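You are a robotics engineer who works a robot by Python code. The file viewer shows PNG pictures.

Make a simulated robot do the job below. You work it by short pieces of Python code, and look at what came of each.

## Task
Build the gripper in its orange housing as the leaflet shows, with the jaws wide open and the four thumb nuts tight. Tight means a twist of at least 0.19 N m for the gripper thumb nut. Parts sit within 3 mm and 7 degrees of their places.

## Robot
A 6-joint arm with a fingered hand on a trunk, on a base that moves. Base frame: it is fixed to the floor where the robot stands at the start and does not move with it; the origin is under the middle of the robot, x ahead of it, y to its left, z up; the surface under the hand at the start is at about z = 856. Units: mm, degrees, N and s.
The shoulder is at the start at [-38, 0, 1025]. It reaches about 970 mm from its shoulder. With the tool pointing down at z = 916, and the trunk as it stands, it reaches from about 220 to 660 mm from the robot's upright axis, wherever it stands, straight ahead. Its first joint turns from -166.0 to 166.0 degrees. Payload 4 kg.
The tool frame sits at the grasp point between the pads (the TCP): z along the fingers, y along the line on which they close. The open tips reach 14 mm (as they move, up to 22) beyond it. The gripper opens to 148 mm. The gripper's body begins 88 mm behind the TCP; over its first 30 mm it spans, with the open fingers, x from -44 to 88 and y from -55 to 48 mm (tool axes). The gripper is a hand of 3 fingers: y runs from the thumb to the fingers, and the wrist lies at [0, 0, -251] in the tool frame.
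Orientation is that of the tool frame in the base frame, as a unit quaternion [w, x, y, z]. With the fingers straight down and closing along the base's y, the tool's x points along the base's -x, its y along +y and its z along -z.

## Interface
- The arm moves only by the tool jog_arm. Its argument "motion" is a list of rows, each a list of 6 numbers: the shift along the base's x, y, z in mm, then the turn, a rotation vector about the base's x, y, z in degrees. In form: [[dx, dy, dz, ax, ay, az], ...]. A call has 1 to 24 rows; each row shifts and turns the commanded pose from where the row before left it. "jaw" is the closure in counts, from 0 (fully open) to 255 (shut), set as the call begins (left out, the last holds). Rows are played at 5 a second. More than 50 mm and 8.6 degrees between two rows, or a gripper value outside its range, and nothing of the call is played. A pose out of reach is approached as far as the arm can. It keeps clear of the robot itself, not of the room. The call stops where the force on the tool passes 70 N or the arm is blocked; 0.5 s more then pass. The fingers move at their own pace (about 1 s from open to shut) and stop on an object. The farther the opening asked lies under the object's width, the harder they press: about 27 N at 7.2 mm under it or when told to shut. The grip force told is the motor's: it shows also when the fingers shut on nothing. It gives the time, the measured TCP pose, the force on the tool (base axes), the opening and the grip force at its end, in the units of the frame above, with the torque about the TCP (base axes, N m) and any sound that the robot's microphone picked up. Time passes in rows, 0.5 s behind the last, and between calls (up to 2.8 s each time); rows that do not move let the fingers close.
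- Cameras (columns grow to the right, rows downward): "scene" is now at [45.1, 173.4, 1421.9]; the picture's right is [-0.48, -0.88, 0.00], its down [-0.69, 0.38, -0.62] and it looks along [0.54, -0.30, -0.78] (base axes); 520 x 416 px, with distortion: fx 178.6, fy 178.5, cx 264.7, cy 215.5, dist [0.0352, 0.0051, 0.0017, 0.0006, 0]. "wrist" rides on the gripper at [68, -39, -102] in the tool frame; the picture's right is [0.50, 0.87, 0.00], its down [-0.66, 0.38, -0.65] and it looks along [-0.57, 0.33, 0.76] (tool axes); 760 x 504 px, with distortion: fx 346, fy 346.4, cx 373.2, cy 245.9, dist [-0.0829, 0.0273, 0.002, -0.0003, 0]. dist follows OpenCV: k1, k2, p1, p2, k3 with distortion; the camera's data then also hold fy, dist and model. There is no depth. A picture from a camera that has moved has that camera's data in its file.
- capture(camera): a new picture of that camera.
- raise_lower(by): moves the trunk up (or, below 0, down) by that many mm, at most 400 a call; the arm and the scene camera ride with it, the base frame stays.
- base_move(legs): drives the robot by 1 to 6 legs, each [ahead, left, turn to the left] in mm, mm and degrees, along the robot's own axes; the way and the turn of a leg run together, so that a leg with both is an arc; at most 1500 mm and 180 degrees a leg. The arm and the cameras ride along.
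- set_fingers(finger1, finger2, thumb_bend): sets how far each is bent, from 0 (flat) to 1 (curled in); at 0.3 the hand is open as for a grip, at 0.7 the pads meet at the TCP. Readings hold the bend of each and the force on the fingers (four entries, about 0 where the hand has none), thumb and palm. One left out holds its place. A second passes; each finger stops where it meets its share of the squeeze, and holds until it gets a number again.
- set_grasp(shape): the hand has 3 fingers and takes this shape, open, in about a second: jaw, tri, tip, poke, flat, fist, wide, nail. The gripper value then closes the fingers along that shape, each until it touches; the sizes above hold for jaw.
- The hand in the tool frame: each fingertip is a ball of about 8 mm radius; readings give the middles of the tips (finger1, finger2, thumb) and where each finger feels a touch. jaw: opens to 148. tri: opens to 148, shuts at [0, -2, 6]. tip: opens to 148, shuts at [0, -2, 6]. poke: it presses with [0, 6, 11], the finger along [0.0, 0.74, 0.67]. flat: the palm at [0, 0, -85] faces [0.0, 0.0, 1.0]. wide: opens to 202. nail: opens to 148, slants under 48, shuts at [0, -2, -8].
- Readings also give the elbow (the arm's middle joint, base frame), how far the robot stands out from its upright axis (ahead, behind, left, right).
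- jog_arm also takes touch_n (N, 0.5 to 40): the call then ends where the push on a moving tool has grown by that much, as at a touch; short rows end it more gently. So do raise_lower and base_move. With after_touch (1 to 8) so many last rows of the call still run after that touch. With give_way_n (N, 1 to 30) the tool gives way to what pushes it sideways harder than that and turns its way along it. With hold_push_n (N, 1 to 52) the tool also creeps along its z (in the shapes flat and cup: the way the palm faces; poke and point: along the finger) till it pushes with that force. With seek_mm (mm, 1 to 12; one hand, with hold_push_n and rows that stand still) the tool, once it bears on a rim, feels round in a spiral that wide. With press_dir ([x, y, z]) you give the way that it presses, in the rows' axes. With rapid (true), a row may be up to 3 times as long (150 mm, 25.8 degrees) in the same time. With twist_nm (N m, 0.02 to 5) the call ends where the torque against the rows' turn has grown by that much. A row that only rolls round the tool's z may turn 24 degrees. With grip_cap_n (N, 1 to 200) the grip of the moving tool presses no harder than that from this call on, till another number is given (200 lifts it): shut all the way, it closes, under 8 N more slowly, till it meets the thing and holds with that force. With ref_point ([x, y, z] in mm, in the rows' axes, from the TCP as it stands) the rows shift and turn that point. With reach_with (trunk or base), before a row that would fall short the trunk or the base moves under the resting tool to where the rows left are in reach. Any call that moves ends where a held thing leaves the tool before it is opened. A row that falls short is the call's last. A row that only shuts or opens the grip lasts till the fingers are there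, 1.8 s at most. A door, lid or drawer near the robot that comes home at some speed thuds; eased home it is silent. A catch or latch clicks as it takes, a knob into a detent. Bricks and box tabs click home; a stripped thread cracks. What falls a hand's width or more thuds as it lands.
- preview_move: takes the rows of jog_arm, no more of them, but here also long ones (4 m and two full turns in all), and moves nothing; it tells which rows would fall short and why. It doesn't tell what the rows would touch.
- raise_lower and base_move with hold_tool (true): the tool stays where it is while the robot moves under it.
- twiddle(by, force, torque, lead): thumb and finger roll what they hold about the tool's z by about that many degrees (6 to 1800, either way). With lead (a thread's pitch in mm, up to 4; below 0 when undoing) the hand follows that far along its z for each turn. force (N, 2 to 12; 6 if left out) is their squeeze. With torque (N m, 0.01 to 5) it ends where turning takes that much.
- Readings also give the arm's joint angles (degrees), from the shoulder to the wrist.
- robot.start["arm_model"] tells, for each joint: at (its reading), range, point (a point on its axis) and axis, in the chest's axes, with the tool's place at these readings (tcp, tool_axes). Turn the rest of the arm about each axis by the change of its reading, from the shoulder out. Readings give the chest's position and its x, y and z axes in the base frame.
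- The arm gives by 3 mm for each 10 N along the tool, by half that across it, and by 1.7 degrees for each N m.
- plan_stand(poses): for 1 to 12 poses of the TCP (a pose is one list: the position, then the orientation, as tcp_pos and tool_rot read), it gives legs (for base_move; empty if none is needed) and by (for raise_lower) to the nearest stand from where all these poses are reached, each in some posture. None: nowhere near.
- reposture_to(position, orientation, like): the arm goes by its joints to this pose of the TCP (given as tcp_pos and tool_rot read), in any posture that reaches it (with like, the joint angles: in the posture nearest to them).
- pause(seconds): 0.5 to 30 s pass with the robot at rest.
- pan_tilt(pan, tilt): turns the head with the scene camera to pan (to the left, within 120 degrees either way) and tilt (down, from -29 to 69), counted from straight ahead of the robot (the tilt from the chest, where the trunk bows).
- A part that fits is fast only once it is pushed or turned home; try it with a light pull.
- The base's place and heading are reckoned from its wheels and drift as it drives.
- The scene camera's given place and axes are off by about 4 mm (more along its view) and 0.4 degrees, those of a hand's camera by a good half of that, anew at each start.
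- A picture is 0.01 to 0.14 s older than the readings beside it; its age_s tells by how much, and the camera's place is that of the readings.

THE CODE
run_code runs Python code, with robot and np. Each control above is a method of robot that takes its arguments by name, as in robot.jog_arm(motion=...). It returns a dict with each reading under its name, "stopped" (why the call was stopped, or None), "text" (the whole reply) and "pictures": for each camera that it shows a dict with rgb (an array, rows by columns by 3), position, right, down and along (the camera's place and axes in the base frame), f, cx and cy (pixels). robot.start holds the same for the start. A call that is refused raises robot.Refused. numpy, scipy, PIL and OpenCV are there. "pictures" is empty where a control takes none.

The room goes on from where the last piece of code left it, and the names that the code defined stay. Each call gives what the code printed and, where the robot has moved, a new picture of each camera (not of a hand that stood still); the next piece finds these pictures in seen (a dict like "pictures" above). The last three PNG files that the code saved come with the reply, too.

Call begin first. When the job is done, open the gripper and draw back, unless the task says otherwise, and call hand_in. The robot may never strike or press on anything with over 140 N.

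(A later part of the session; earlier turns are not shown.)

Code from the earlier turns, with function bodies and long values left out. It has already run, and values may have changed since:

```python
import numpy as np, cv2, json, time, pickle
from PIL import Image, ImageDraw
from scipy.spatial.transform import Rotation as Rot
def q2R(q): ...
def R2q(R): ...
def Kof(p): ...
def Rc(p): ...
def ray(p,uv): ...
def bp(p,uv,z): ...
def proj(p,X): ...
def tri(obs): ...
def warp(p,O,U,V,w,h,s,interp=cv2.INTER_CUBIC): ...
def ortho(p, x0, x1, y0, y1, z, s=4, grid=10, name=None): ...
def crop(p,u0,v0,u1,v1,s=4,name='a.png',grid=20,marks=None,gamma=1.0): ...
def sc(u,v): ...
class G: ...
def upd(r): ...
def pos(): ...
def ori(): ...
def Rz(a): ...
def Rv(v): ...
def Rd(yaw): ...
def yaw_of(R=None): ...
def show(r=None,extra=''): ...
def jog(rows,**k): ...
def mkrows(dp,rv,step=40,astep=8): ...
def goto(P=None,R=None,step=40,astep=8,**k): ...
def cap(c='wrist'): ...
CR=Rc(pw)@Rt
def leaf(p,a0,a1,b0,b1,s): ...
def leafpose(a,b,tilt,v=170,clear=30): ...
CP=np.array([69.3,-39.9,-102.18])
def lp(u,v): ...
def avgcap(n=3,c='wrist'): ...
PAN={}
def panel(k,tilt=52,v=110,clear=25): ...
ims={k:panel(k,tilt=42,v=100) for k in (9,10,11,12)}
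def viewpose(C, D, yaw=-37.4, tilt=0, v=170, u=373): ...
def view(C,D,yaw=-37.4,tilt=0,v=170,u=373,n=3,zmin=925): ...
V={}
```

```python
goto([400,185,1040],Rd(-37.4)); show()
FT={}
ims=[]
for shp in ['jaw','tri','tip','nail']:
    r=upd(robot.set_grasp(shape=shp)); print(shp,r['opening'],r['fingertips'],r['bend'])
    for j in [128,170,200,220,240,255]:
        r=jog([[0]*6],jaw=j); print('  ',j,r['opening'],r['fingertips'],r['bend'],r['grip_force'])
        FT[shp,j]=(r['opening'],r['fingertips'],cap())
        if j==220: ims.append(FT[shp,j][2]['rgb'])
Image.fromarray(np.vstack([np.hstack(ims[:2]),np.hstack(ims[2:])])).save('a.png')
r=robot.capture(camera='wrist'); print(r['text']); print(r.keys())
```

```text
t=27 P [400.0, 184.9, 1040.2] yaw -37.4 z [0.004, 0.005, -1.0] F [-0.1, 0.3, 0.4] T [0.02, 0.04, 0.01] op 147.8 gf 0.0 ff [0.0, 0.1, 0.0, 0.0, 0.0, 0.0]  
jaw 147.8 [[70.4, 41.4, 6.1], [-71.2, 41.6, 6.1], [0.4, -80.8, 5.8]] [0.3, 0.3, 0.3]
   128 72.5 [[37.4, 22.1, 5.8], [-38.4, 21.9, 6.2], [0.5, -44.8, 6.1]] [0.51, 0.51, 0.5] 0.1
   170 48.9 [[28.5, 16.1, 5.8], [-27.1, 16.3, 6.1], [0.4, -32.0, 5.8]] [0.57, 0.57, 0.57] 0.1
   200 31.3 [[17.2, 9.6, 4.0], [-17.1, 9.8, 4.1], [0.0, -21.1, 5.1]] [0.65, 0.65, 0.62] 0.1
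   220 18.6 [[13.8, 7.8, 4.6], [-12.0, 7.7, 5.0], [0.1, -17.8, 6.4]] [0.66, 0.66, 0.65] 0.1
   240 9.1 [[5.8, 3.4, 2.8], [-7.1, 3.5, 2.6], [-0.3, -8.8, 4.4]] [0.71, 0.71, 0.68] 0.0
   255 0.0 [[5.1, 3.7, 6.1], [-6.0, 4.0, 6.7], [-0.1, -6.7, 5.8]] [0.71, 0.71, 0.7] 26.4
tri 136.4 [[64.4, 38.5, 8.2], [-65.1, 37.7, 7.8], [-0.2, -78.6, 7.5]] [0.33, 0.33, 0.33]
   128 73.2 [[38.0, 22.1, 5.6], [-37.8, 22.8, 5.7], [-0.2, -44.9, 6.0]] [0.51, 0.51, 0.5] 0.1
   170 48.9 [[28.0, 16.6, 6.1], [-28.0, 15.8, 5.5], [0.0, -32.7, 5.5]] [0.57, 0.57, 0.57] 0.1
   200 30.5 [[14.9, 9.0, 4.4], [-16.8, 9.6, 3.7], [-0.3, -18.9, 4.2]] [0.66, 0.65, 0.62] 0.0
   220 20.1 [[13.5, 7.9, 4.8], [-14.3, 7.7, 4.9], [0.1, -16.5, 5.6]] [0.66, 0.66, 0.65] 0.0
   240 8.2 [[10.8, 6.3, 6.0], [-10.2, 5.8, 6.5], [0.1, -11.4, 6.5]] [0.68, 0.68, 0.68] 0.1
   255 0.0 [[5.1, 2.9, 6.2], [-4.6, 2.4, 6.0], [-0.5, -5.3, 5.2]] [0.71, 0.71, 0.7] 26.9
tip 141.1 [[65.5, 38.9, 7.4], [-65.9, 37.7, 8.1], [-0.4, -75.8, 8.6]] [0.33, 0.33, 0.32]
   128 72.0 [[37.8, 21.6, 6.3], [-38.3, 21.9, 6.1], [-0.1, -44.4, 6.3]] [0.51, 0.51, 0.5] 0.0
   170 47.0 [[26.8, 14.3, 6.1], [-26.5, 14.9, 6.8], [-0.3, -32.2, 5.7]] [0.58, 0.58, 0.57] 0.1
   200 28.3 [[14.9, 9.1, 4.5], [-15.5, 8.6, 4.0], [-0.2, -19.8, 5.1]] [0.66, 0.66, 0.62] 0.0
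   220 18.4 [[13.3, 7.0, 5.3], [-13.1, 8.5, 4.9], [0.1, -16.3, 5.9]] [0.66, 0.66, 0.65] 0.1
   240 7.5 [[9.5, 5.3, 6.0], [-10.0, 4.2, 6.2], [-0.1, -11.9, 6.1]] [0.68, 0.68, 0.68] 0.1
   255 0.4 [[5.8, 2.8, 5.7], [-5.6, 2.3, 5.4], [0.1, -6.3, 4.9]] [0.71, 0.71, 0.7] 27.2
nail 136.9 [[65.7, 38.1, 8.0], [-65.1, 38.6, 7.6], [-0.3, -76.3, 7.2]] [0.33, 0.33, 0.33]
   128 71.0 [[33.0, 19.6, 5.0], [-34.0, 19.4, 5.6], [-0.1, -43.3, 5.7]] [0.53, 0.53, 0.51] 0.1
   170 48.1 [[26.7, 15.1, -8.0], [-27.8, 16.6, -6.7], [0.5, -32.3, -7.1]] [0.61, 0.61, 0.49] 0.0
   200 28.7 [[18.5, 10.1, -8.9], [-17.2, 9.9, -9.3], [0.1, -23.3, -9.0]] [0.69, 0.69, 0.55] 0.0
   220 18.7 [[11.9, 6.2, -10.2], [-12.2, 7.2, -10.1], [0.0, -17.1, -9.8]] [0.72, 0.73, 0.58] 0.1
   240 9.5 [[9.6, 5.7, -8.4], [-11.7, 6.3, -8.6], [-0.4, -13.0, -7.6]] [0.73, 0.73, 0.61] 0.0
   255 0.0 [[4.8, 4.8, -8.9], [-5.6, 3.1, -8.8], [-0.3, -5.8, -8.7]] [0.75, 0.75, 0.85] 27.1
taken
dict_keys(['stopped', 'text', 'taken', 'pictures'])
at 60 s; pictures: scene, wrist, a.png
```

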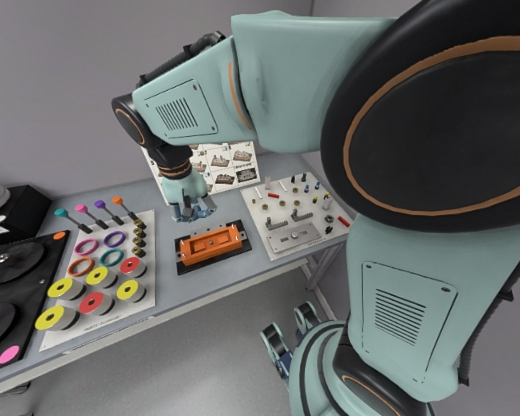

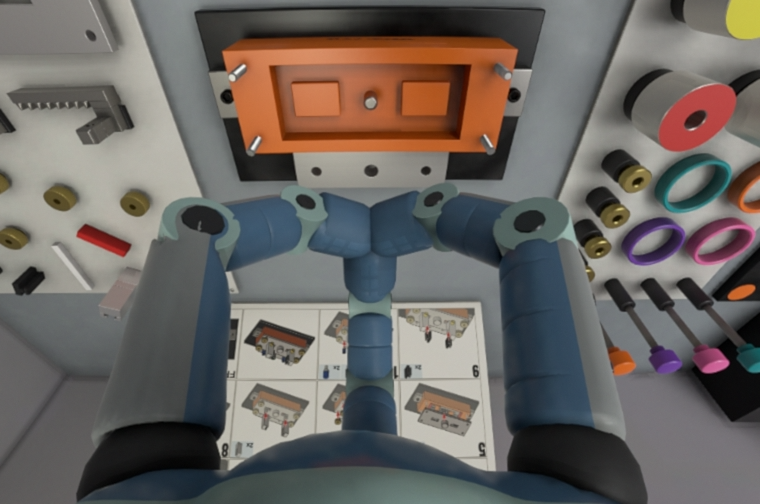

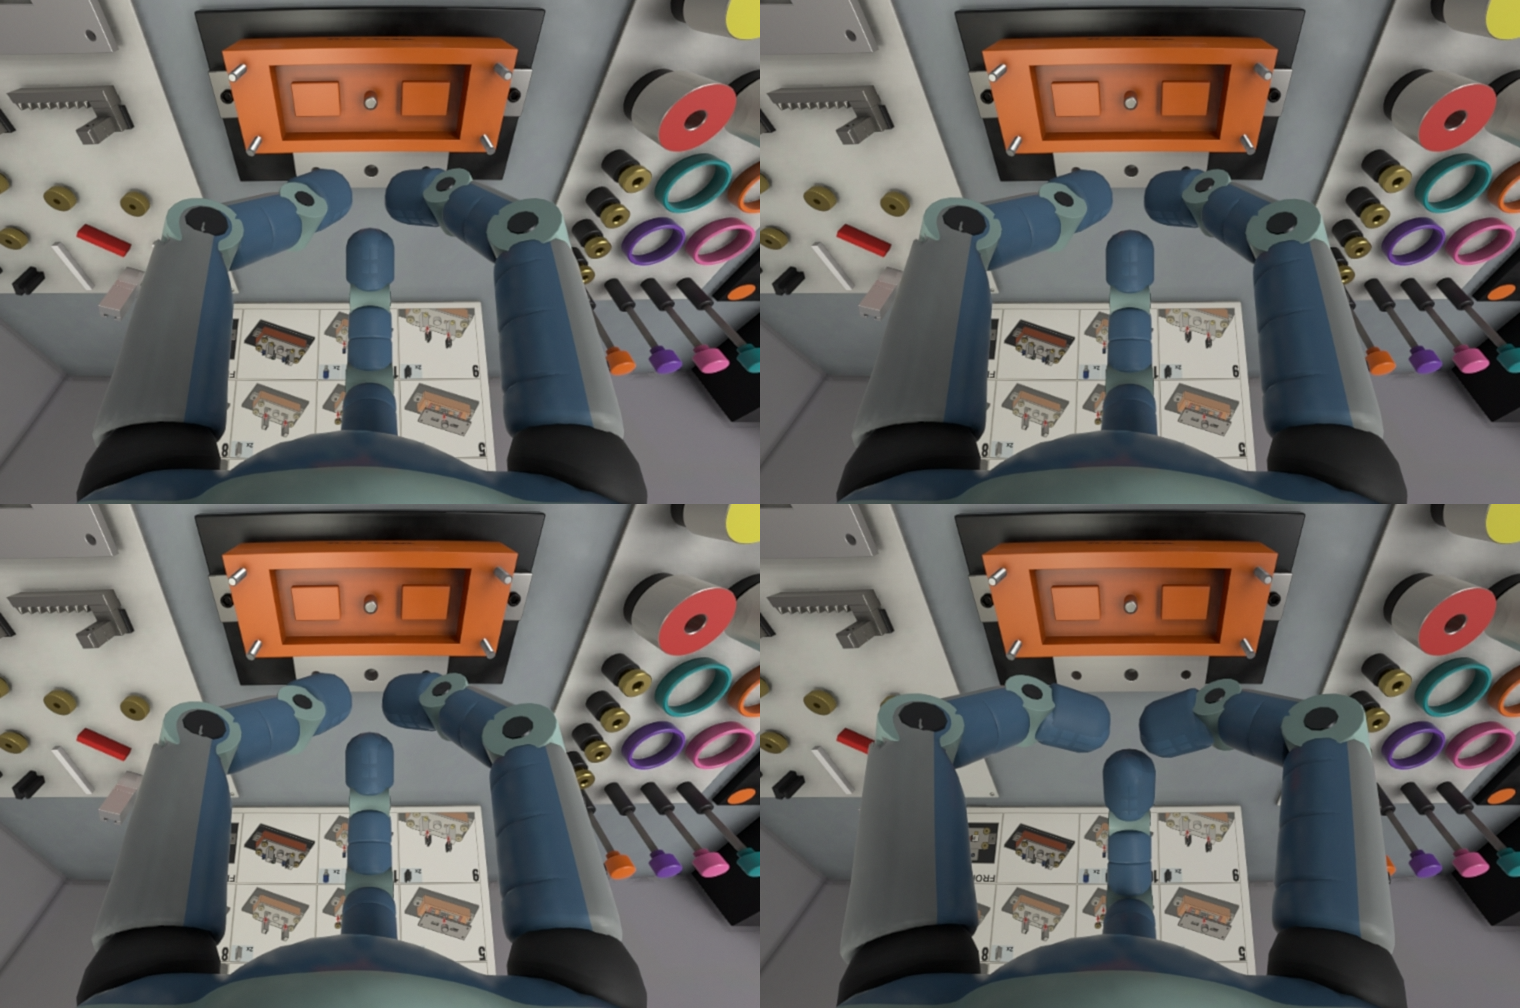

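```python
upd(robot.set_grasp(shape='tip')); jog([[0]*6]*2,jaw=0)
CAL=[]
HC=np.array([401,183,885.])
def gotoyaw(P,R,**k):
    # split so that the yaw goes the way the wrist allows
    y0=yaw_of(); y1=yaw_of(R)
    if y0>100: y0-=360
    if y1>100: y1-=360
    if abs(y1-y0)>150:
        goto((pos()+P)/2,Rd((y0+y1)/2),**k)
    return goto(P,R,**k)
for yaw,tilt,D,v in [(-37,0,230,150),(-37,-20,220,190),(15,0,230,150),(60,0,230,150),(60,-20,230,190),(-7,10,260,200),(-80,0,230,150),(-127,0,230,150),(-127,-20,240,190),(-170,0,230,150),(-217,0,230,150),(-217,-22,230,190),(-217,0,300,110)]:
    P,R=viewpose(HC,D,yaw,tilt,v)
    zm=(P+TIPS@R.T)[:,2].min()-8
    assert zm>925,zm
    r=gotoyaw(P,R); r=jog([[0]*6]); show(extra=str((yaw,tilt,P)))
    p=avgcap(2); p['tcp']=pos(); p['R']=ori(); CAL.append(p)
    print('   cam in tool',ori().T@(p['position']-pos()), np.degrees(Rot.from_matrix(Rc(p)@ori()@CR.T).as_rotvec()), r['joint angles'])
    if r['stopped']: break
t=[cv2.resize(p['rgb'],(380,252),interpolation=cv2.INTER_AREA) for p in CAL]
while len(t)%4: t.append(t[0]*0)
Image.fromarray(np.vstack([np.hstack(t[i:i+4]) for i in range(0,len(t),4)])).save('a.png')
```

```text
(-37, 0, array([382.96, 185.34, 990.82])) t=63 P [383.9, 186.6, 992.5] yaw -36.9 z [0.0, 0.0, -1.0] F [-0.1, 0.8, -0.1] T [-0.01, -0.01, 0.0] op 146.8 gf 0.1 ff [0.0, 0.0, 0.0, 0.1, 0.0, 0.1]  
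   cam in tool [  66.81  -41.1  -101.9 ] [-0.02 -0.09 -0.09] [-26.3, 6.2, 0.0, 102.6, -5.4, 61.7, -24.5]
(-37, -20, array([397.09, 183.59, 977.16])) t=64 P [397.1, 181.7, 977.7] yaw -37.1 z [-0.338, 0.039, -0.94] F [-0.5, -0.2, -0.5] T [0.02, 0.01, 0.01] op 146.8 gf 0.1 ff [0.0, 0.0, 0.0, 0.0, 0.0, 0.1]  
   cam in tool [  68.08  -39.95 -101.49] [ 0.02 -0.1   0.1 ] [-19.9, 20.0, 0.0, 85.8, 5.1, 82.0, -34.5]
(15, 0, array([388.05, 170.23, 990.82])) t=66 P [387.7, 172.3, 989.6] yaw 15.1 z [-0.002, -0.002, -1.0] F [-0.8, 0.4, -0.4] T [-0.01, 0.03, -0.01] op 146.8 gf 0.1 ff [0.0, 0.0, 0.0, 0.0, 0.1, 0.0]  
   cam in tool [  68.99  -40.19 -102.58] [0.15 0.1  0.02] [-24.5, 6.0, 0.0, 103.1, -5.2, 61.2, -78.4]
(60, 0, array([400.88, 164.81, 990.82])) t=68 P [401.2, 163.9, 990.8] yaw 60.0 z [-0.003, -0.002, -1.0] F [0.5, 0.3, 0.1] T [0.01, -0.01, 0.02] op 146.8 gf 0.0 ff [0.0, 0.0, 0.0, 0.1, 0.0, 0.0]  
   cam in tool [  68.78  -38.48 -103.74] [ 0.11  0.04 -0.03] [-22.7, 7.2, 0.0, 100.9, -4.7, 62.2, -125.5]
(60, -20, array([400.88, 177.04, 986.95])) t=69 P [402.0, 177.8, 986.3] yaw 59.9 z [0.009, -0.343, -0.939] F [-0.1, 0.0, -0.6] T [-0.02, -0.02, 0.0] op 146.8 gf 0.1 ff [0.0, 0.0, 0.0, 0.0, 0.0, 0.0]  
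   cam in tool [  69.51  -39.81 -103.09] [ 0.02 -0.12  0.03] [-33.8, 15.1, 0.0, 93.7, -23.6, 74.9, -107.2]
(-7, 10, array([325.94, 151.31, 987.8 ])) t=72 P [323.8, 151.5, 987.0] yaw -6.7 z [0.158, 0.077, -0.984] F [-0.2, -0.2, 0.6] T [0.02, 0.02, 0.0] op 146.8 gf 0.1 ff [0.0, 0.0, 0.1, 0.1, 0.1, 0.0]  
   cam in tool [  67.66  -39.74 -103.5 ] [ 0.1  -0.08  0.03] [-25.5, -9.2, 0.0, 123.8, -6.3, 45.7, -54.6]
(-80, 0, array([389.4 , 197.01, 990.82])) t=75 P [392.4, 198.2, 993.0] yaw -79.9 z [0.0, -0.006, -1.0] F [0.6, 0.0, -0.3] T [0.01, 0.04, 0.03] op 146.8 gf 0.1 ff [0.0, 0.1, 0.1, 0.0, 0.0, 0.0]  
   cam in tool [  68.76  -41.06 -102.97] [ 0.02  0.   -0.08] [-27.6, 7.9, 0.0, 100.0, -5.9, 62.7, 19.9]
(-127, 0, array([403.34, 201.04, 990.82])) t=77 P [402.1, 200.7, 991.5] yaw -127.1 z [0.001, -0.002, -1.0] F [0.0, -0.2, 0.2] T [-0.03, 0.02, 0.03] op 146.8 gf 0.2 ff [0.0, 0.1, 0.0, 0.0, 0.0, 0.0]  
   cam in tool [  67.9   -38.74 -102.63] [-0.17  0.08 -0.03] [-27.1, 9.5, 0.0, 97.9, -5.5, 63.0, 66.3]
(-127, -20, array([402.1 , 190.89, 996.75])) t=78 P [401.6, 190.9, 996.0] yaw -127.2 z [0.039, 0.342, -0.939] F [0.9, -0.4, -0.3] T [-0.01, -0.02, -0.01] op 146.8 gf 0.1 ff [0.0, 0.0, 0.0, 0.0, 0.0, 0.0]  
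   cam in tool [  66.47  -38.74 -102.47] [-0.03 -0.21  0.02] [-15.3, 3.6, 0.0, 107.4, 20.2, 52.7, 40.5]
(-170, 0, array([415.01, 194.6 , 990.82])) t=80 P [415.1, 193.8, 989.4] yaw -169.9 z [0.004, -0.004, -1.0] F [-0.8, -0.3, -0.3] T [-0.01, -0.01, -0.01] op 146.8 gf 0.1 ff [0.0, 0.1, 0.0, 0.0, 0.1, 0.0]  
   cam in tool [  67.97  -39.22 -102.12] [-0.06 -0.    0.18] [-25.7, 10.6, 0.0, 96.5, -5.4, 63.0, 107.5]
(-217, 0, array([419.04, 180.66, 990.82])) t=82 P [419.2, 181.2, 991.0] yaw 143.3 z [0.001, 0.01, -1.0] F [-0.6, -0.2, 0.5] T [0.03, -0.01, 0.02] op 146.8 gf 0.1 ff [0.0, 0.0, 0.0, 0.0, 0.0, 0.0]  
   cam in tool [  69.08  -38.73 -102.21] [ 0.   -0.23 -0.1 ] [-23.7, 10.3, 0.0, 96.4, -4.4, 63.2, 152.0]
(-217, -22, array([403.36, 182.59, 987.1 ])) t=83 P [405.5, 183.1, 988.6] yaw 142.9 z [0.312, -0.038, -0.949] F [-0.1, -0.2, -0.1] T [0.01, -0.01, -0.03] op 146.8 gf 0.0 ff [0.0, 0.1, 0.0, 0.0, 0.1, 0.1]  
   cam in tool [  68.59  -37.68 -100.6 ] [ 0.04  0.01 -0.11] [-30.8, 0.9, 0.0, 113.4, -24.0, 43.9, 172.4]
(-217, 0, array([ 420.08,  180.47, 1065.94])) t=84 P [420.5, 179.2, 1066.8] yaw 143.4 z [0.006, 0.0, -1.0] F [-0.3, -0.1, 0.2] T [-0.05, 0.03, 0.0] op 146.8 gf 0.1 ff [0.0, 0.0, 0.1, 0.1, 0.0, 0.0]  
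   cam in tool [  66.98  -39.56 -104.01] [ 0.15  0.04 -0.07] [-24.5, 7.3, 0.0, 87.8, -4.7, 74.8, 152.0]
at 85 s; pictures: scene, wrist, a.png
```

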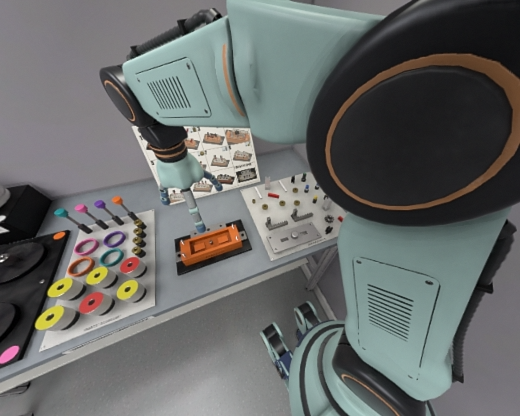

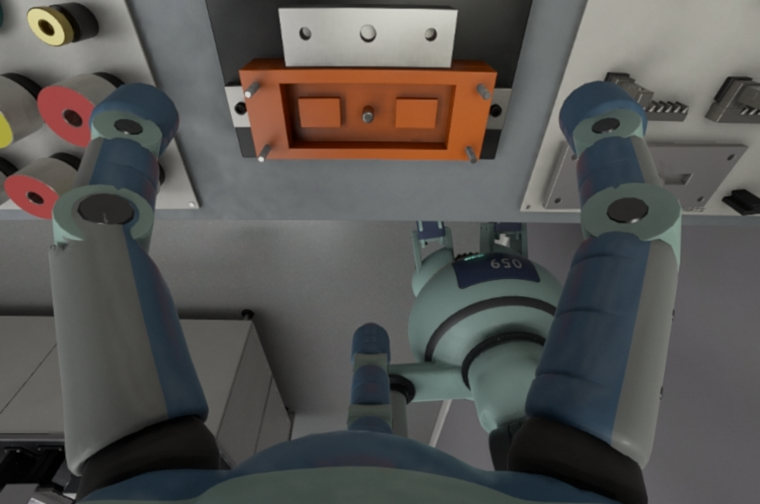

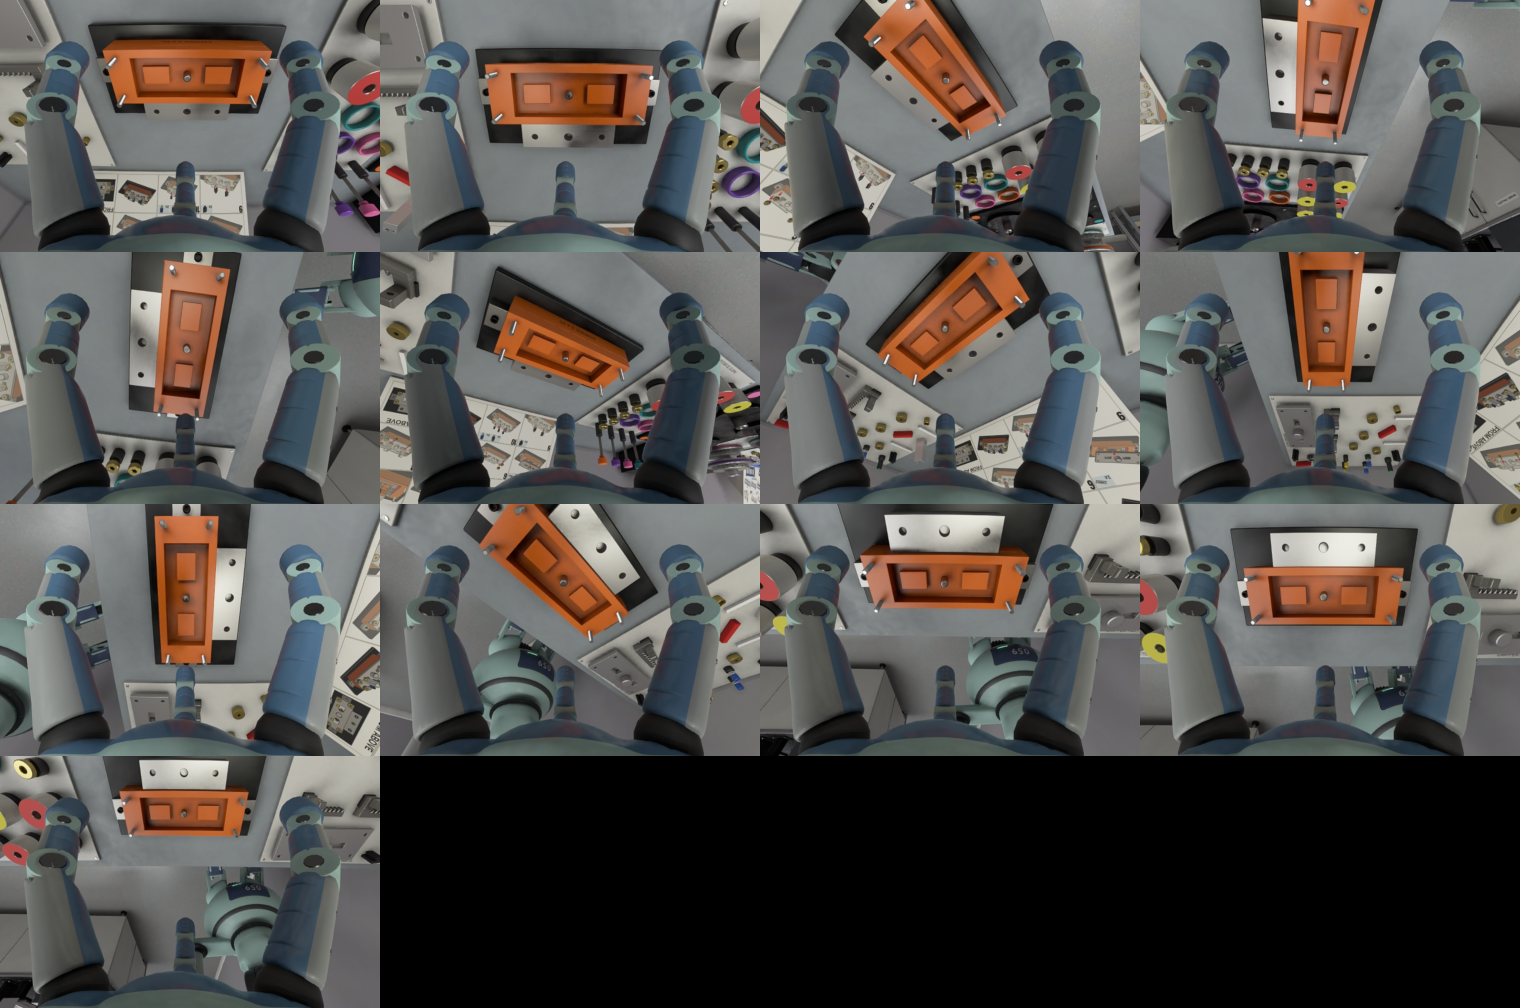

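```python
pickle.dump((V,CAL),open('v.pkl','wb'))
a=V['h1']; b=CAL[12]
for n,u1,u2 in [('nr',(215,121),(483,160)),('nl',(526,119),(253,159)),('fl',(515,233),(240,69)),('fr',(226,234),(497,69)),('hr',(306,261),(430,33)),('hm',(370,261),(367,33)),('hl',(435,261),(305,33)),('mr',(283,283),(458,9)),('ml',(458,282),(279,8)),('bnr',(197,99),(495,158)),('bnl',(545,97),(241,157)),('pnr',(261,135),(448,142)),('pfl',(473,220),(279,83)),('axle',(369,177),(367,117)),('stud',(218,137),(473,161))]:
    print(n,*tri([(a,u1),(b,u2)]))
```

```text
nr [352.39  93.81 899.21] [1.5224838245539354, 1.008569479824406]
nl [376.56 286.75 899.15] [5.412161056291223, 3.666723696085054]
fl [447.83 275.28 898.56] [1.4197211453590457, 1.227742698850925]
fr [424.24  85.49 896.53] [2.7003192872721056, 2.304527074062359]
hr [452.15 133.66 888.69] [2.5933920583995937, 2.4877389248826343]
hm [457.5  178.38 890.22] [2.9985833059690625, 2.905466143734568]
hl [463.29 222.77 890.21] [2.4890823249867577, 2.405010345523853]
mr [465.53 114.5  890.45] [2.129517991389706, 2.139361101610746]
ml [481.01 237.43 890.12] [1.9767807717010701, 2.008623100906221]
bnr [330.4   68.41 858.16] [1.5616529684023004, 1.0288279448848043]
bnl [361.27 318.15 856.72] [2.552362592293988, 1.7274954269785452]
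pnr [364.76 119.35 886.25] [3.191578826081175, 2.279806388987206]
pfl [434.84 247.58 902.02] [2.500593724944926, 2.1212463507894146]
axle [399.9  185.64 900.03] [3.349965358672256, 2.63902689637263]
stud [365.36 107.17 925.82] [2.54939529434249, 1.6532023669895157]
at 85 s; pictures: none, as the robot has not moved
```

```python
lib4=r'''
from scipy.optimize import least_squares
from scipy.ndimage import map_coordinates, gaussian_filter
def seg(a,b,n=None,m=1.5,step=3.):
    a=np.array(a,float); b=np.array(b,float); L=np.linalg.norm(b-a)
    n=n or 8
    t=np.linspace(min(m/L,.3),1-min(m/L,.3),n)[:,None]
    return np.c_[a+(b-a)*t,np.tile((b-a)/L,(n,1))]
def circ(c,r,n=16,a0=0,a1=360,ax=None):
    t=np.radians(np.linspace(a0,a1,n,endpoint=(a1-a0<360)))
    e1,e2=(np.array([1.,0,0]),np.array([0,1.,0])) if ax is None else ax
    return np.c_[np.array(c,float)+r*(np.cos(t)[:,None]*e1+np.sin(t)[:,None]*e2),-np.sin(t)[:,None]*e1+np.cos(t)[:,None]*e2]
def rect(x0,x1,y0,y1,z,nx=6,ny=6,m=1.5):
    return np.vstack([seg([x0,y0,z],[x1,y0,z],nx,m),seg([x0,y1,z],[x1,y1,z],nx,m),seg([x0,y0,z],[x0,y1,z],ny,m),seg([x1,y0,z],[x1,y1,z],ny,m)])
def xf(E,R,t): return np.c_[E[:,:3]@R.T+np.array(t,float),E[:,3:6]@R.T]
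def P2(p,X): return np.atleast_2d(proj(p,X))
def findedges(p,E,w=3,thr=4,mask=None,sig=0.6):
    if '_g' not in p: p['_g']=[gaussian_filter(p['rgb'][...,c].astype(float),sig) for c in range(3)]
    uv=P2(p,E[:,:3]); t=P2(p,E[:,:3]+.1*E[:,3:6])-uv; t/=np.linalg.norm(t,axis=1,keepdims=True)+1e-12
    n=np.c_[-t[:,1],t[:,0]]
    s=np.arange(-w-.5,w+.51,.25)
    prof=0
    for o in (-1,0,1):
        Q=uv[:,None,:]+s[None,:,None]*n[:,None,:]+o*t[:,None,:]
        prof=prof+np.stack([map_coordinates(g,[Q[...,1],Q[...,0]],order=1,mode='nearest') for g in p['_g']],-1)/3
    g=np.linalg.norm(prof[:,4:]-prof[:,:-4],axis=-1)/np.sqrt(3); sg=s[2:-2]
    k=(g*np.exp(-.5*(sg/(1.2*w))**2)).argmax(1); i=np.arange(len(k))
    # climb to the true local maximum
    for _ in range(3):
        kk=np.clip(k,1,len(sg)-2); k=np.where(g[i,kk+1]>g[i,k],kk+1,np.where(g[i,kk-1]>g[i,k],kk-1,k))
    ok=(k>0)&(k<len(sg)-1); k=np.clip(k,1,len(sg)-2)
    lo=np.clip(k-2,0,len(sg)-1); hi=np.clip(k+2,0,len(sg)-1)
    a,b,c=g[i,lo],g[i,k],g[i,hi]; d=np.clip((a-c)/(2*(a-2*b+c)-1e-9),-1,1)*.5
    off=sg[k]+d
    H,W=p['rgb'].shape[:2]
    ok&=(b>thr)&(uv[:,0]>3)&(uv[:,0]<W-4)&(uv[:,1]>3)&(uv[:,1]<H-4)
    if mask is not None:
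        ok&=~mask[np.clip(uv[:,1].round().astype(int),0,H-1),np.clip(uv[:,0].round().astype(int),0,W-1)]
    return uv+off[:,None]*n,n,ok,b
def adj(p,d):
    # d: rotation vector (deg) and shift (mm), both in the camera's axes
    q=dict(p); M=Rc(p); q['position']=np.array(p['position'])+M.T@np.array(d[3:6]); M=Rv(d[:3]).T@M
    q['right'],q['down'],q['along']=M; return q
def overlay(p,E,box=None,s=4,name='a.png',pts=None,gamma=1.0,pad=15,grid=20):
    uv=P2(p,E[:,:3]); H,W=p['rgb'].shape[:2]
    if box is None:
        box=[int(max(0,uv[:,0].min()-pad)),int(max(0,uv[:,1].min()-pad)),int(min(W,uv[:,0].max()+pad)),int(min(H,uv[:,1].max()+pad))]
    I=crop(p,*box,s=s,name=None,gamma=gamma,grid=grid); d=ImageDraw.Draw(I)
    for u in uv:
        x=(u[0]+.5-box[0])*s; y=(u[1]+.5-box[1])*s; d.ellipse([x-1,y-1,x+1,y+1],fill=(0,255,0))
    if pts is not None:
        for u in pts:
            x=(u[0]+.5-box[0])*s; y=(u[1]+.5-box[1])*s; d.ellipse([x-1,y-1,x+1,y+1],fill=(255,0,255))
    if name: I.save(name)
    return I
def tile(ims,cols=2,name='a.png'):
    ims=[np.array(i) for i in ims]; h=max(i.shape[0] for i in ims); w=max(i.shape[1] for i in ims)
    rows=-(-len(ims)//cols); out=np.zeros((h*rows,w*cols,3),np.uint8)
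    for k,i in enumerate(ims): out[k//cols*h:k//cols*h+i.shape[0],k%cols*w:k%cols*w+i.shape[1]]=i
    Image.fromarray(out).save(name)
'''
open('lib4.py','w').write(lib4); exec(lib4)
A=np.stack([p['rgb'].astype(float).mean(2) for p in CAL])
OPENMASK=np.zeros((504,760),np.uint8)
for poly in [[(85,115),(105,80),(160,76),(184,110),(166,160),(165,240),(215,410),(228,465),(340,428),(342,320),(400,320),(400,428),(505,465),(520,410),(565,240),(570,165),(552,110),(575,76),(630,76),(652,115),(662,185),(684,215),(670,440),(655,504),(70,504),(48,240),(55,200),(78,175)]]:
    cv2.fillPoly(OPENMASK,[np.array(poly,np.int32)],1)
OPENMASK=OPENMASK>0
HN=['x','y','z','th','L','W','pl','pw','mz','mx','ml','hx','hy','r1','r2','bz','bx0','bx1','bl','iz','ix','iy0','iy1']
h0=np.array([400.3,185.3,898.5,-7.1,96,36,66.5,26,-8.7,71,62,57.5,45,4.2,5.8,-41.5,-55,84,126,-10,12,23,57])
def hmodel(h,local=False):
    x,y,z,th,L,W,pl,pw,mz,mx,ml,hx,hy,r1,r2,bz,bx0,bx1,bl,iz,ix,iy0,iy1=h
    E=[rect(-W,W,-L,L,0,12,30),rect(-pw,pw,-pl,pl,0,10,24),seg([mx,-ml,mz],[mx,ml,mz],20),seg([W+8,-ml,mz],[mx,-ml,mz],6),seg([W+8,ml,mz],[mx,ml,mz],6),
       circ([hx,hy,mz],r1,12),circ([hx,-hy,mz],r1,12),circ([hx,0,mz],r2,12),rect(bx0,bx1,-bl,bl,bz,10,20),rect(-ix,ix,iy0,iy1,iz,5,6),rect(-ix,ix,-iy1,-iy0,iz,5,6)]
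    E=np.vstack(E)
    return E if local else xf(E,Rz(th),[x,y,z])
E=hmodel(h0)
tile([overlay(p,E,s=2,name=None) for p in [CAL[0],CAL[3],CAL[7],CAL[10]]])
```

```text
at 85 s; pictures: a.png
```

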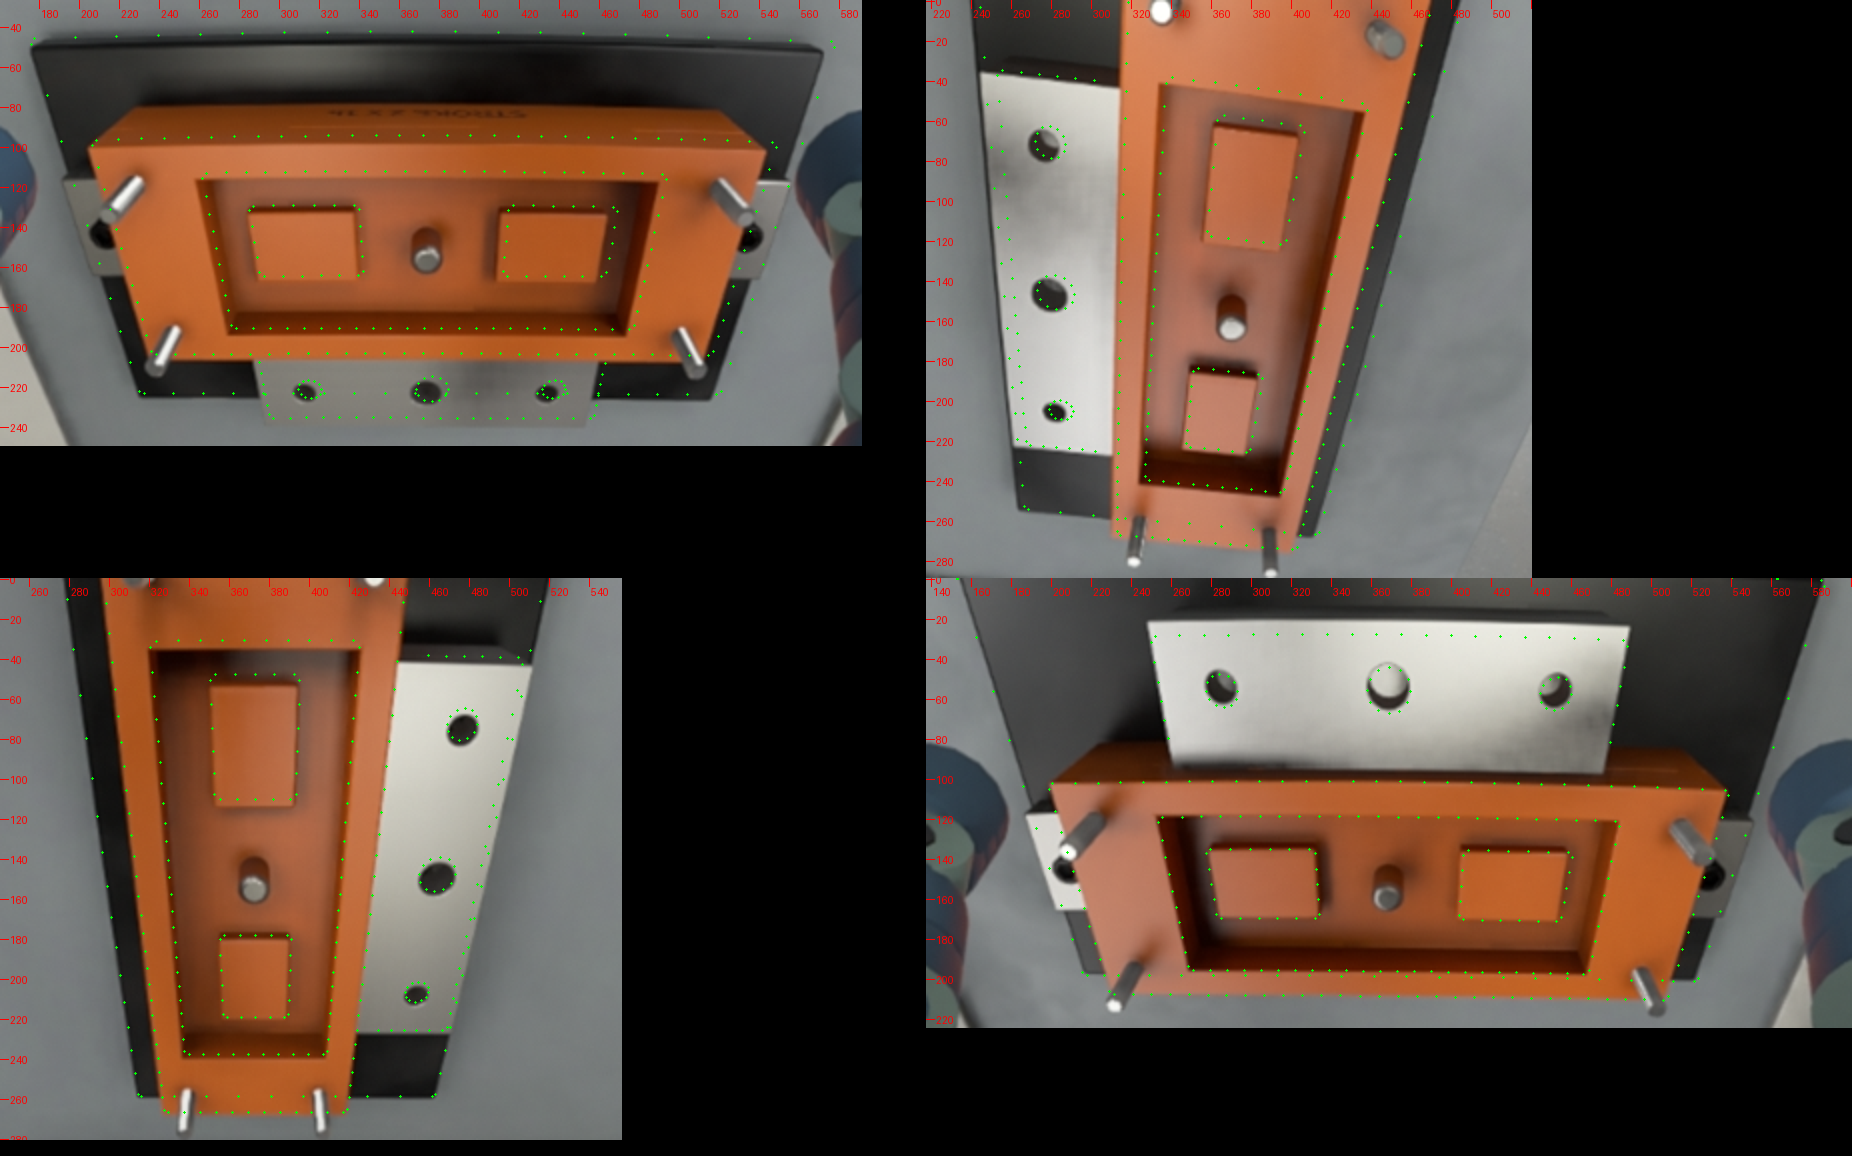

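```python
lib5=r'''
def hitbox(o,X,lo,hi,eps=0.4):
    d=X-o; L=np.linalg.norm(d,axis=1); d=d/L[:,None]; d=np.where(np.abs(d)<1e-9,1e-9,d)
    t0=(np.array(lo)-o)/d; t1=(np.array(hi)-o)/d
    tn=np.minimum(t0,t1).max(1); tf=np.maximum(t0,t1).min(1)
    return (tn<tf)&(tn<L-eps)&(tf>0)&(np.minimum(tf,L)-tn>eps)
def hvis(p,h,extra=()):
    x,y,z,th,L,W,pl,pw,mz,mx,ml=h[:11]
    o=Rz(-th)@(np.array(p['position'])-h[:3]); X=hmodel(h,True)[:,:3]
    B=[([-W,-L,-42],[-pw,L,-.05]),([pw,-L,-42],[W,L,-.05]),([-W,-L,-42],[W,-pl,-.05]),([-W,pl,-42],[W,L,-.05]),([W,-ml,-42],[mx,ml,mz-.05]),([-17,-L-28,-42],[17,L+28,-28])]
    occ=np.zeros(len(X),bool)
    for lo,hi in B: occ|=hitbox(o,X,lo,hi)
    low=X[:,2]<-5
    for lo,hi in B[:4]: occ|=low&hitbox(o,X,np.array(lo)-1.5,np.array(hi)+1.5)
    for lo,hi in extra: occ|=hitbox(o,X,lo,hi)
    return ~occ
'''
open('lib5.py','w').write(lib5); exec(lib5)
views=CAL+[V['h1']]
def runfit(h,m,dv,w,free):
    obs=[]
    for i,p in enumerate(views):
        q=adj(adj(p,m),dv[i]); pt,n,ok,b=findedges(q,hmodel(h),w=w,thr=5,mask=OPENMASK); p['_g']=q['_g']; ok&=hvis(q,h); obs.append((pt[ok],n[ok],ok))
    def res(x):
        hh=x[:len(h)]; mm=x[len(h):len(h)+6]; d=x[len(h)+6:].reshape(-1,6) if free else dv
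        X=hmodel(hh)[:,:3]; out=[]
        for i,p in enumerate(views):
            pt,n,ok=obs[i]; out.append(((proj(adj(adj(p,mm),d[i]),X[ok])-pt)*n).sum(1))
        if free: out.append((d/np.array([.2]*3+[.7]*3)).ravel()*.25)
        return np.concatenate(out)
    x0=np.r_[h,m,dv.ravel()] if free else np.r_[h,m]
    s=least_squares(res,x0,loss='soft_l1' if w>3 else 'cauchy',f_scale=.3,max_nfev=25)
    x=s.x; print('w',w,'n',len(s.fun),'med',np.median(np.abs(s.fun)).round(3))
    return x[:len(h)],x[len(h):len(h)+6],(x[len(h)+6:].reshape(-1,6) if free else dv)
h=h0.copy(); h[9]=74; m=np.array([0,0,0,1.,-1.,0]); dv=np.zeros((len(views),6))
t0=time.time()
for w in (6,4,3,2): h,m,dv=runfit(h,m,dv,w,False); print(m)
print(dict(zip(HN,h.round(2).tolist())),time.time()-t0)
h2,m2,dv2=runfit(h,m,dv,2,True); print(m2); print(dv2); print(dict(zip(HN,h2.round(2).tolist())),time.time()-t0)
```

```text
w 6 n 3956 med 0.454
[ 0.48  0.03  0.15  1.07  3.57 -2.15]
w 4 n 4038 med 0.432
[ 0.52  0.01  0.15  1.15  3.74 -1.92]
w 3 n 4013 med 0.408
[ 0.62 -0.06  0.15  1.47  4.2  -2.13]
w 2 n 3880 med 0.374
[ 0.64 -0.09  0.14  1.6   4.28 -2.02]
{'x': 401.08, 'y': 184.62, 'z': 903.57, 'th': -7.36, 'L': 94.62, 'W': 35.77, 'pl': 65.8, 'pw': 26.22, 'mz': -10.6, 'mx': 73.65, 'ml': 61.62, 'hx': 57.67, 'hy': 44.74, 'r1': 4.02, 'r2': 5.6, 'bz': -45.45, 'bx0': -55.5, 'bx1': 84.84, 'bl': 125.92, 'iz': -10.08, 'ix': 11.52, 'iy0': 22.57, 'iy1': 55.26} 14.705254554748535
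w 2 n 3936 med 0.147
[-0.21 -0.11  0.08  1.81  1.92 -5.99]
[[-0.06 -0.05 -0.06  0.23 -0.09 -0.1 ]
 [ 0.02 -0.01 -0.03  0.16  0.08  0.3 ]
 [-0.07 -0.08 -0.05  0.16 -0.22  0.3 ]
 [ 0.11  0.08 -0.1  -0.62 -0.63  0.39]
 [ 0.15  0.    0.01  0.19  0.35 -0.39]
 [ 0.15 -0.03  0.11  0.23  0.07 -0.38]
 [-0.03  0.16  0.15 -0.71  0.68  0.67]
 [-0.11  0.01 -0.14 -0.13 -0.13  0.26]
 [ 0.06 -0.01  0.01 -0.36 -0.93 -0.97]
 [-0.09 -0.06  0.01  0.42  0.55 -0.26]
 [-0.25 -0.01  0.06 -0.41  0.04 -0.23]
 [ 0.07  0.07  0.03 -0.03  0.35 -1.77]
 [-0.13  0.06  0.07  0.84 -1.11  0.06]
 [ 0.1  -0.08 -0.04 -0.06  0.02  0.37]]
{'x': 400.95, 'y': 184.5, 'z': 904.59, 'th': -7.35, 'L': 95.6, 'W': 36.24, 'pl': 66.67, 'pw': 26.57, 'mz': -10.04, 'mx': 74.32, 'ml': 62.39, 'hx': 58.33, 'hy': 45.26, 'r1': 4.1, 'r2': 5.66, 'bz': -41.8, 'bx0': -55.16, 'bx1': 85.2, 'bl': 125.62, 'iz': -10.09, 'ix': 11.67, 'iy0': 22.93, 'iy1': 56.01} 31.000535011291504
at 85 s; pictures: none, as the robot has not moved
```

```python
views=CAL
CPn=np.array([68.1,-39.4,-102.3])
def withK(p,k):
    q=dict(p); q['f']=p['f']+k[0]; q['fy']=p['fy']+k[0]+k[5]; q['cx']=p['cx']+k[1]; q['cy']=p['cy']+k[2]; d=np.array(p['dist']).copy(); d[0]+=k[3]/100; d[1]+=k[4]/100; q['dist']=d; return q
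def runfit2(h,m,k,dv,w,kprior):
    obs=[]
    for i,p in enumerate(views):
        q=withK(adj(adj(p,dv[i]),m),k); pt,n,ok,b=findedges(q,hmodel(h),w=w,thr=5,mask=OPENMASK); ok&=hvis(q,h); obs.append((pt[ok],n[ok],ok))
    nh=len(h)
    def res(x):
        hh=x[:nh]; mm=x[nh:nh+6]; kk=x[nh+6:nh+12]; d=x[nh+12:].reshape(-1,6)
        X=hmodel(hh)[:,:3]; out=[]; pri=[]
        for i,p in enumerate(views):
            pt,n,ok=obs[i]; q0=adj(p,d[i]); e=((proj(withK(adj(q0,mm),kk),X[ok])-pt)*n).sum(1)
            out.append(np.sign(e)*np.sqrt(np.log1p((e/.3)**2))*.6)
            Rt=Rc(q0).T@CR; Pt=q0['position']-Rt@CPn
            pri+=[d[i]/np.array([.1]*3+[.55]*3),(Pt-p['tcp'])/.55,np.degrees(Rot.from_matrix(Rt@p['R'].T).as_rotvec())/.1]
        return np.concatenate(out+pri+[kk/kprior])
    s=least_squares(res,np.r_[h,m,k,dv.ravel()],max_nfev=30); x=s.x
    C=np.linalg.pinv(s.jac.T@s.jac); sd=np.sqrt(np.diag(C))
    print('cost',round(s.cost,1),'m',x[nh:nh+6],'+-',sd[nh:nh+6],'\n k',x[nh+6:nh+12],'+-',sd[nh+6:nh+12])
    print(dict(zip(HN,x[:nh].round(2).tolist())),sd[:6])
    return x[:nh],x[nh:nh+6],x[nh+6:nh+12],x[nh+12:].reshape(-1,6)
ha,ma,ka,da=runfit2(h2,m2,np.zeros(6),dv2[:13],2,np.array([1e-3]*6))
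ha,ma,ka,da=runfit2(ha,ma,ka,da,1.5,np.array([1e-3]*6))
hb,mb,kb,db=runfit2(ha,ma,ka,da,1.5,np.array([5,5,5,2,2,1.]))
hb,mb,kb,db=runfit2(hb,mb,kb,db,1.5,np.array([5,5,5,2,2,1.]))
```

```text
cost 352.2 m [-0.25 -0.05  0.08  1.7   0.48 -3.4 ] +- [0.04 0.09 0.13 0.28 0.46 1.09] 
 k [ 0. -0.  0. -0. -0.  0.] +- [0. 0. 0. 0. 0. 0.]
{'x': 401.12, 'y': 184.96, 'z': 902.71, 'th': -7.33, 'L': 95.02, 'W': 36.01, 'pl': 66.27, 'pw': 26.4, 'mz': -9.94, 'mx': 73.86, 'ml': 62.01, 'hx': 57.98, 'hy': 44.98, 'r1': 4.12, 'r2': 5.65, 'bz': -41.21, 'bx0': -54.76, 'bx1': 84.64, 'bl': 124.71, 'iz': -10.04, 'ix': 11.61, 'iy0': 22.79, 'iy1': 55.65} [0.12 0.12 0.68 0.16 0.43 0.16]
cost 340.3 m [-0.25 -0.05  0.08  1.7   0.48 -3.42] +- [0.04 0.09 0.13 0.28 0.46 1.09] 
 k [ 0. -0.  0. -0. -0.  0.] +- [0. 0. 0. 0. 0. 0.]
{'x': 401.11, 'y': 184.96, 'z': 902.69, 'th': -7.34, 'L': 95.04, 'W': 36.01, 'pl': 66.28, 'pw': 26.4, 'mz': -9.94, 'mx': 73.87, 'ml': 62.02, 'hx': 57.99, 'hy': 44.99, 'r1': 4.12, 'r2': 5.65, 'bz': -41.25, 'bx0': -54.78, 'bx1': 84.68, 'bl': 124.75, 'iz': -10.04, 'ix': 11.61, 'iy0': 22.78, 'iy1': 55.66} [0.12 0.12 0.68 0.16 0.43 0.16]
cost 334.4 m [-0.47 -0.1   0.04  1.54  0.51 -3.33] +- [0.17 0.1  0.13 0.29 0.53 1.18] 
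 k [ 0.06 -0.6   1.33 -0.72  0.46  0.04] +- [1.19 0.33 1.28 0.33 0.33 0.26]
{'x': 401.11, 'y': 184.95, 'z': 902.71, 'th': -7.29, 'L': 95.05, 'W': 36.0, 'pl': 66.26, 'pw': 26.38, 'mz': -9.96, 'mx': 73.87, 'ml': 62.02, 'hx': 57.97, 'hy': 44.98, 'r1': 4.12, 'r2': 5.66, 'bz': -41.42, 'bx0': -54.82, 'bx1': 84.74, 'bl': 124.87, 'iz': -9.99, 'ix': 11.6, 'iy0': 22.76, 'iy1': 55.63} [0.12 0.12 0.7  0.16 0.5  0.19]
cost 333.7 m [-0.46 -0.1   0.04  1.54  0.53 -3.3 ] +- [0.17 0.1  0.13 0.29 0.53 1.18] 
 k [ 0.03 -0.62  1.35 -0.71  0.45  0.02] +- [1.19 0.33 1.28 0.33 0.33 0.26]
{'x': 401.11, 'y': 184.95, 'z': 902.72, 'th': -7.29, 'L': 95.04, 'W': 36.0, 'pl': 66.26, 'pw': 26.38, 'mz': -9.97, 'mx': 73.86, 'ml': 62.02, 'hx': 57.97, 'hy': 44.98, 'r1': 4.11, 'r2': 5.66, 'bz': -41.43, 'bx0': -54.81, 'bx1': 84.73, 'bl': 124.87, 'iz': -9.99, 'ix': 11.6, 'iy0': 22.76, 'iy1': 55.62} [0.12 0.12 0.7  0.16 0.5  0.19]
at 85 s; pictures: none, as the robot has not moved
```

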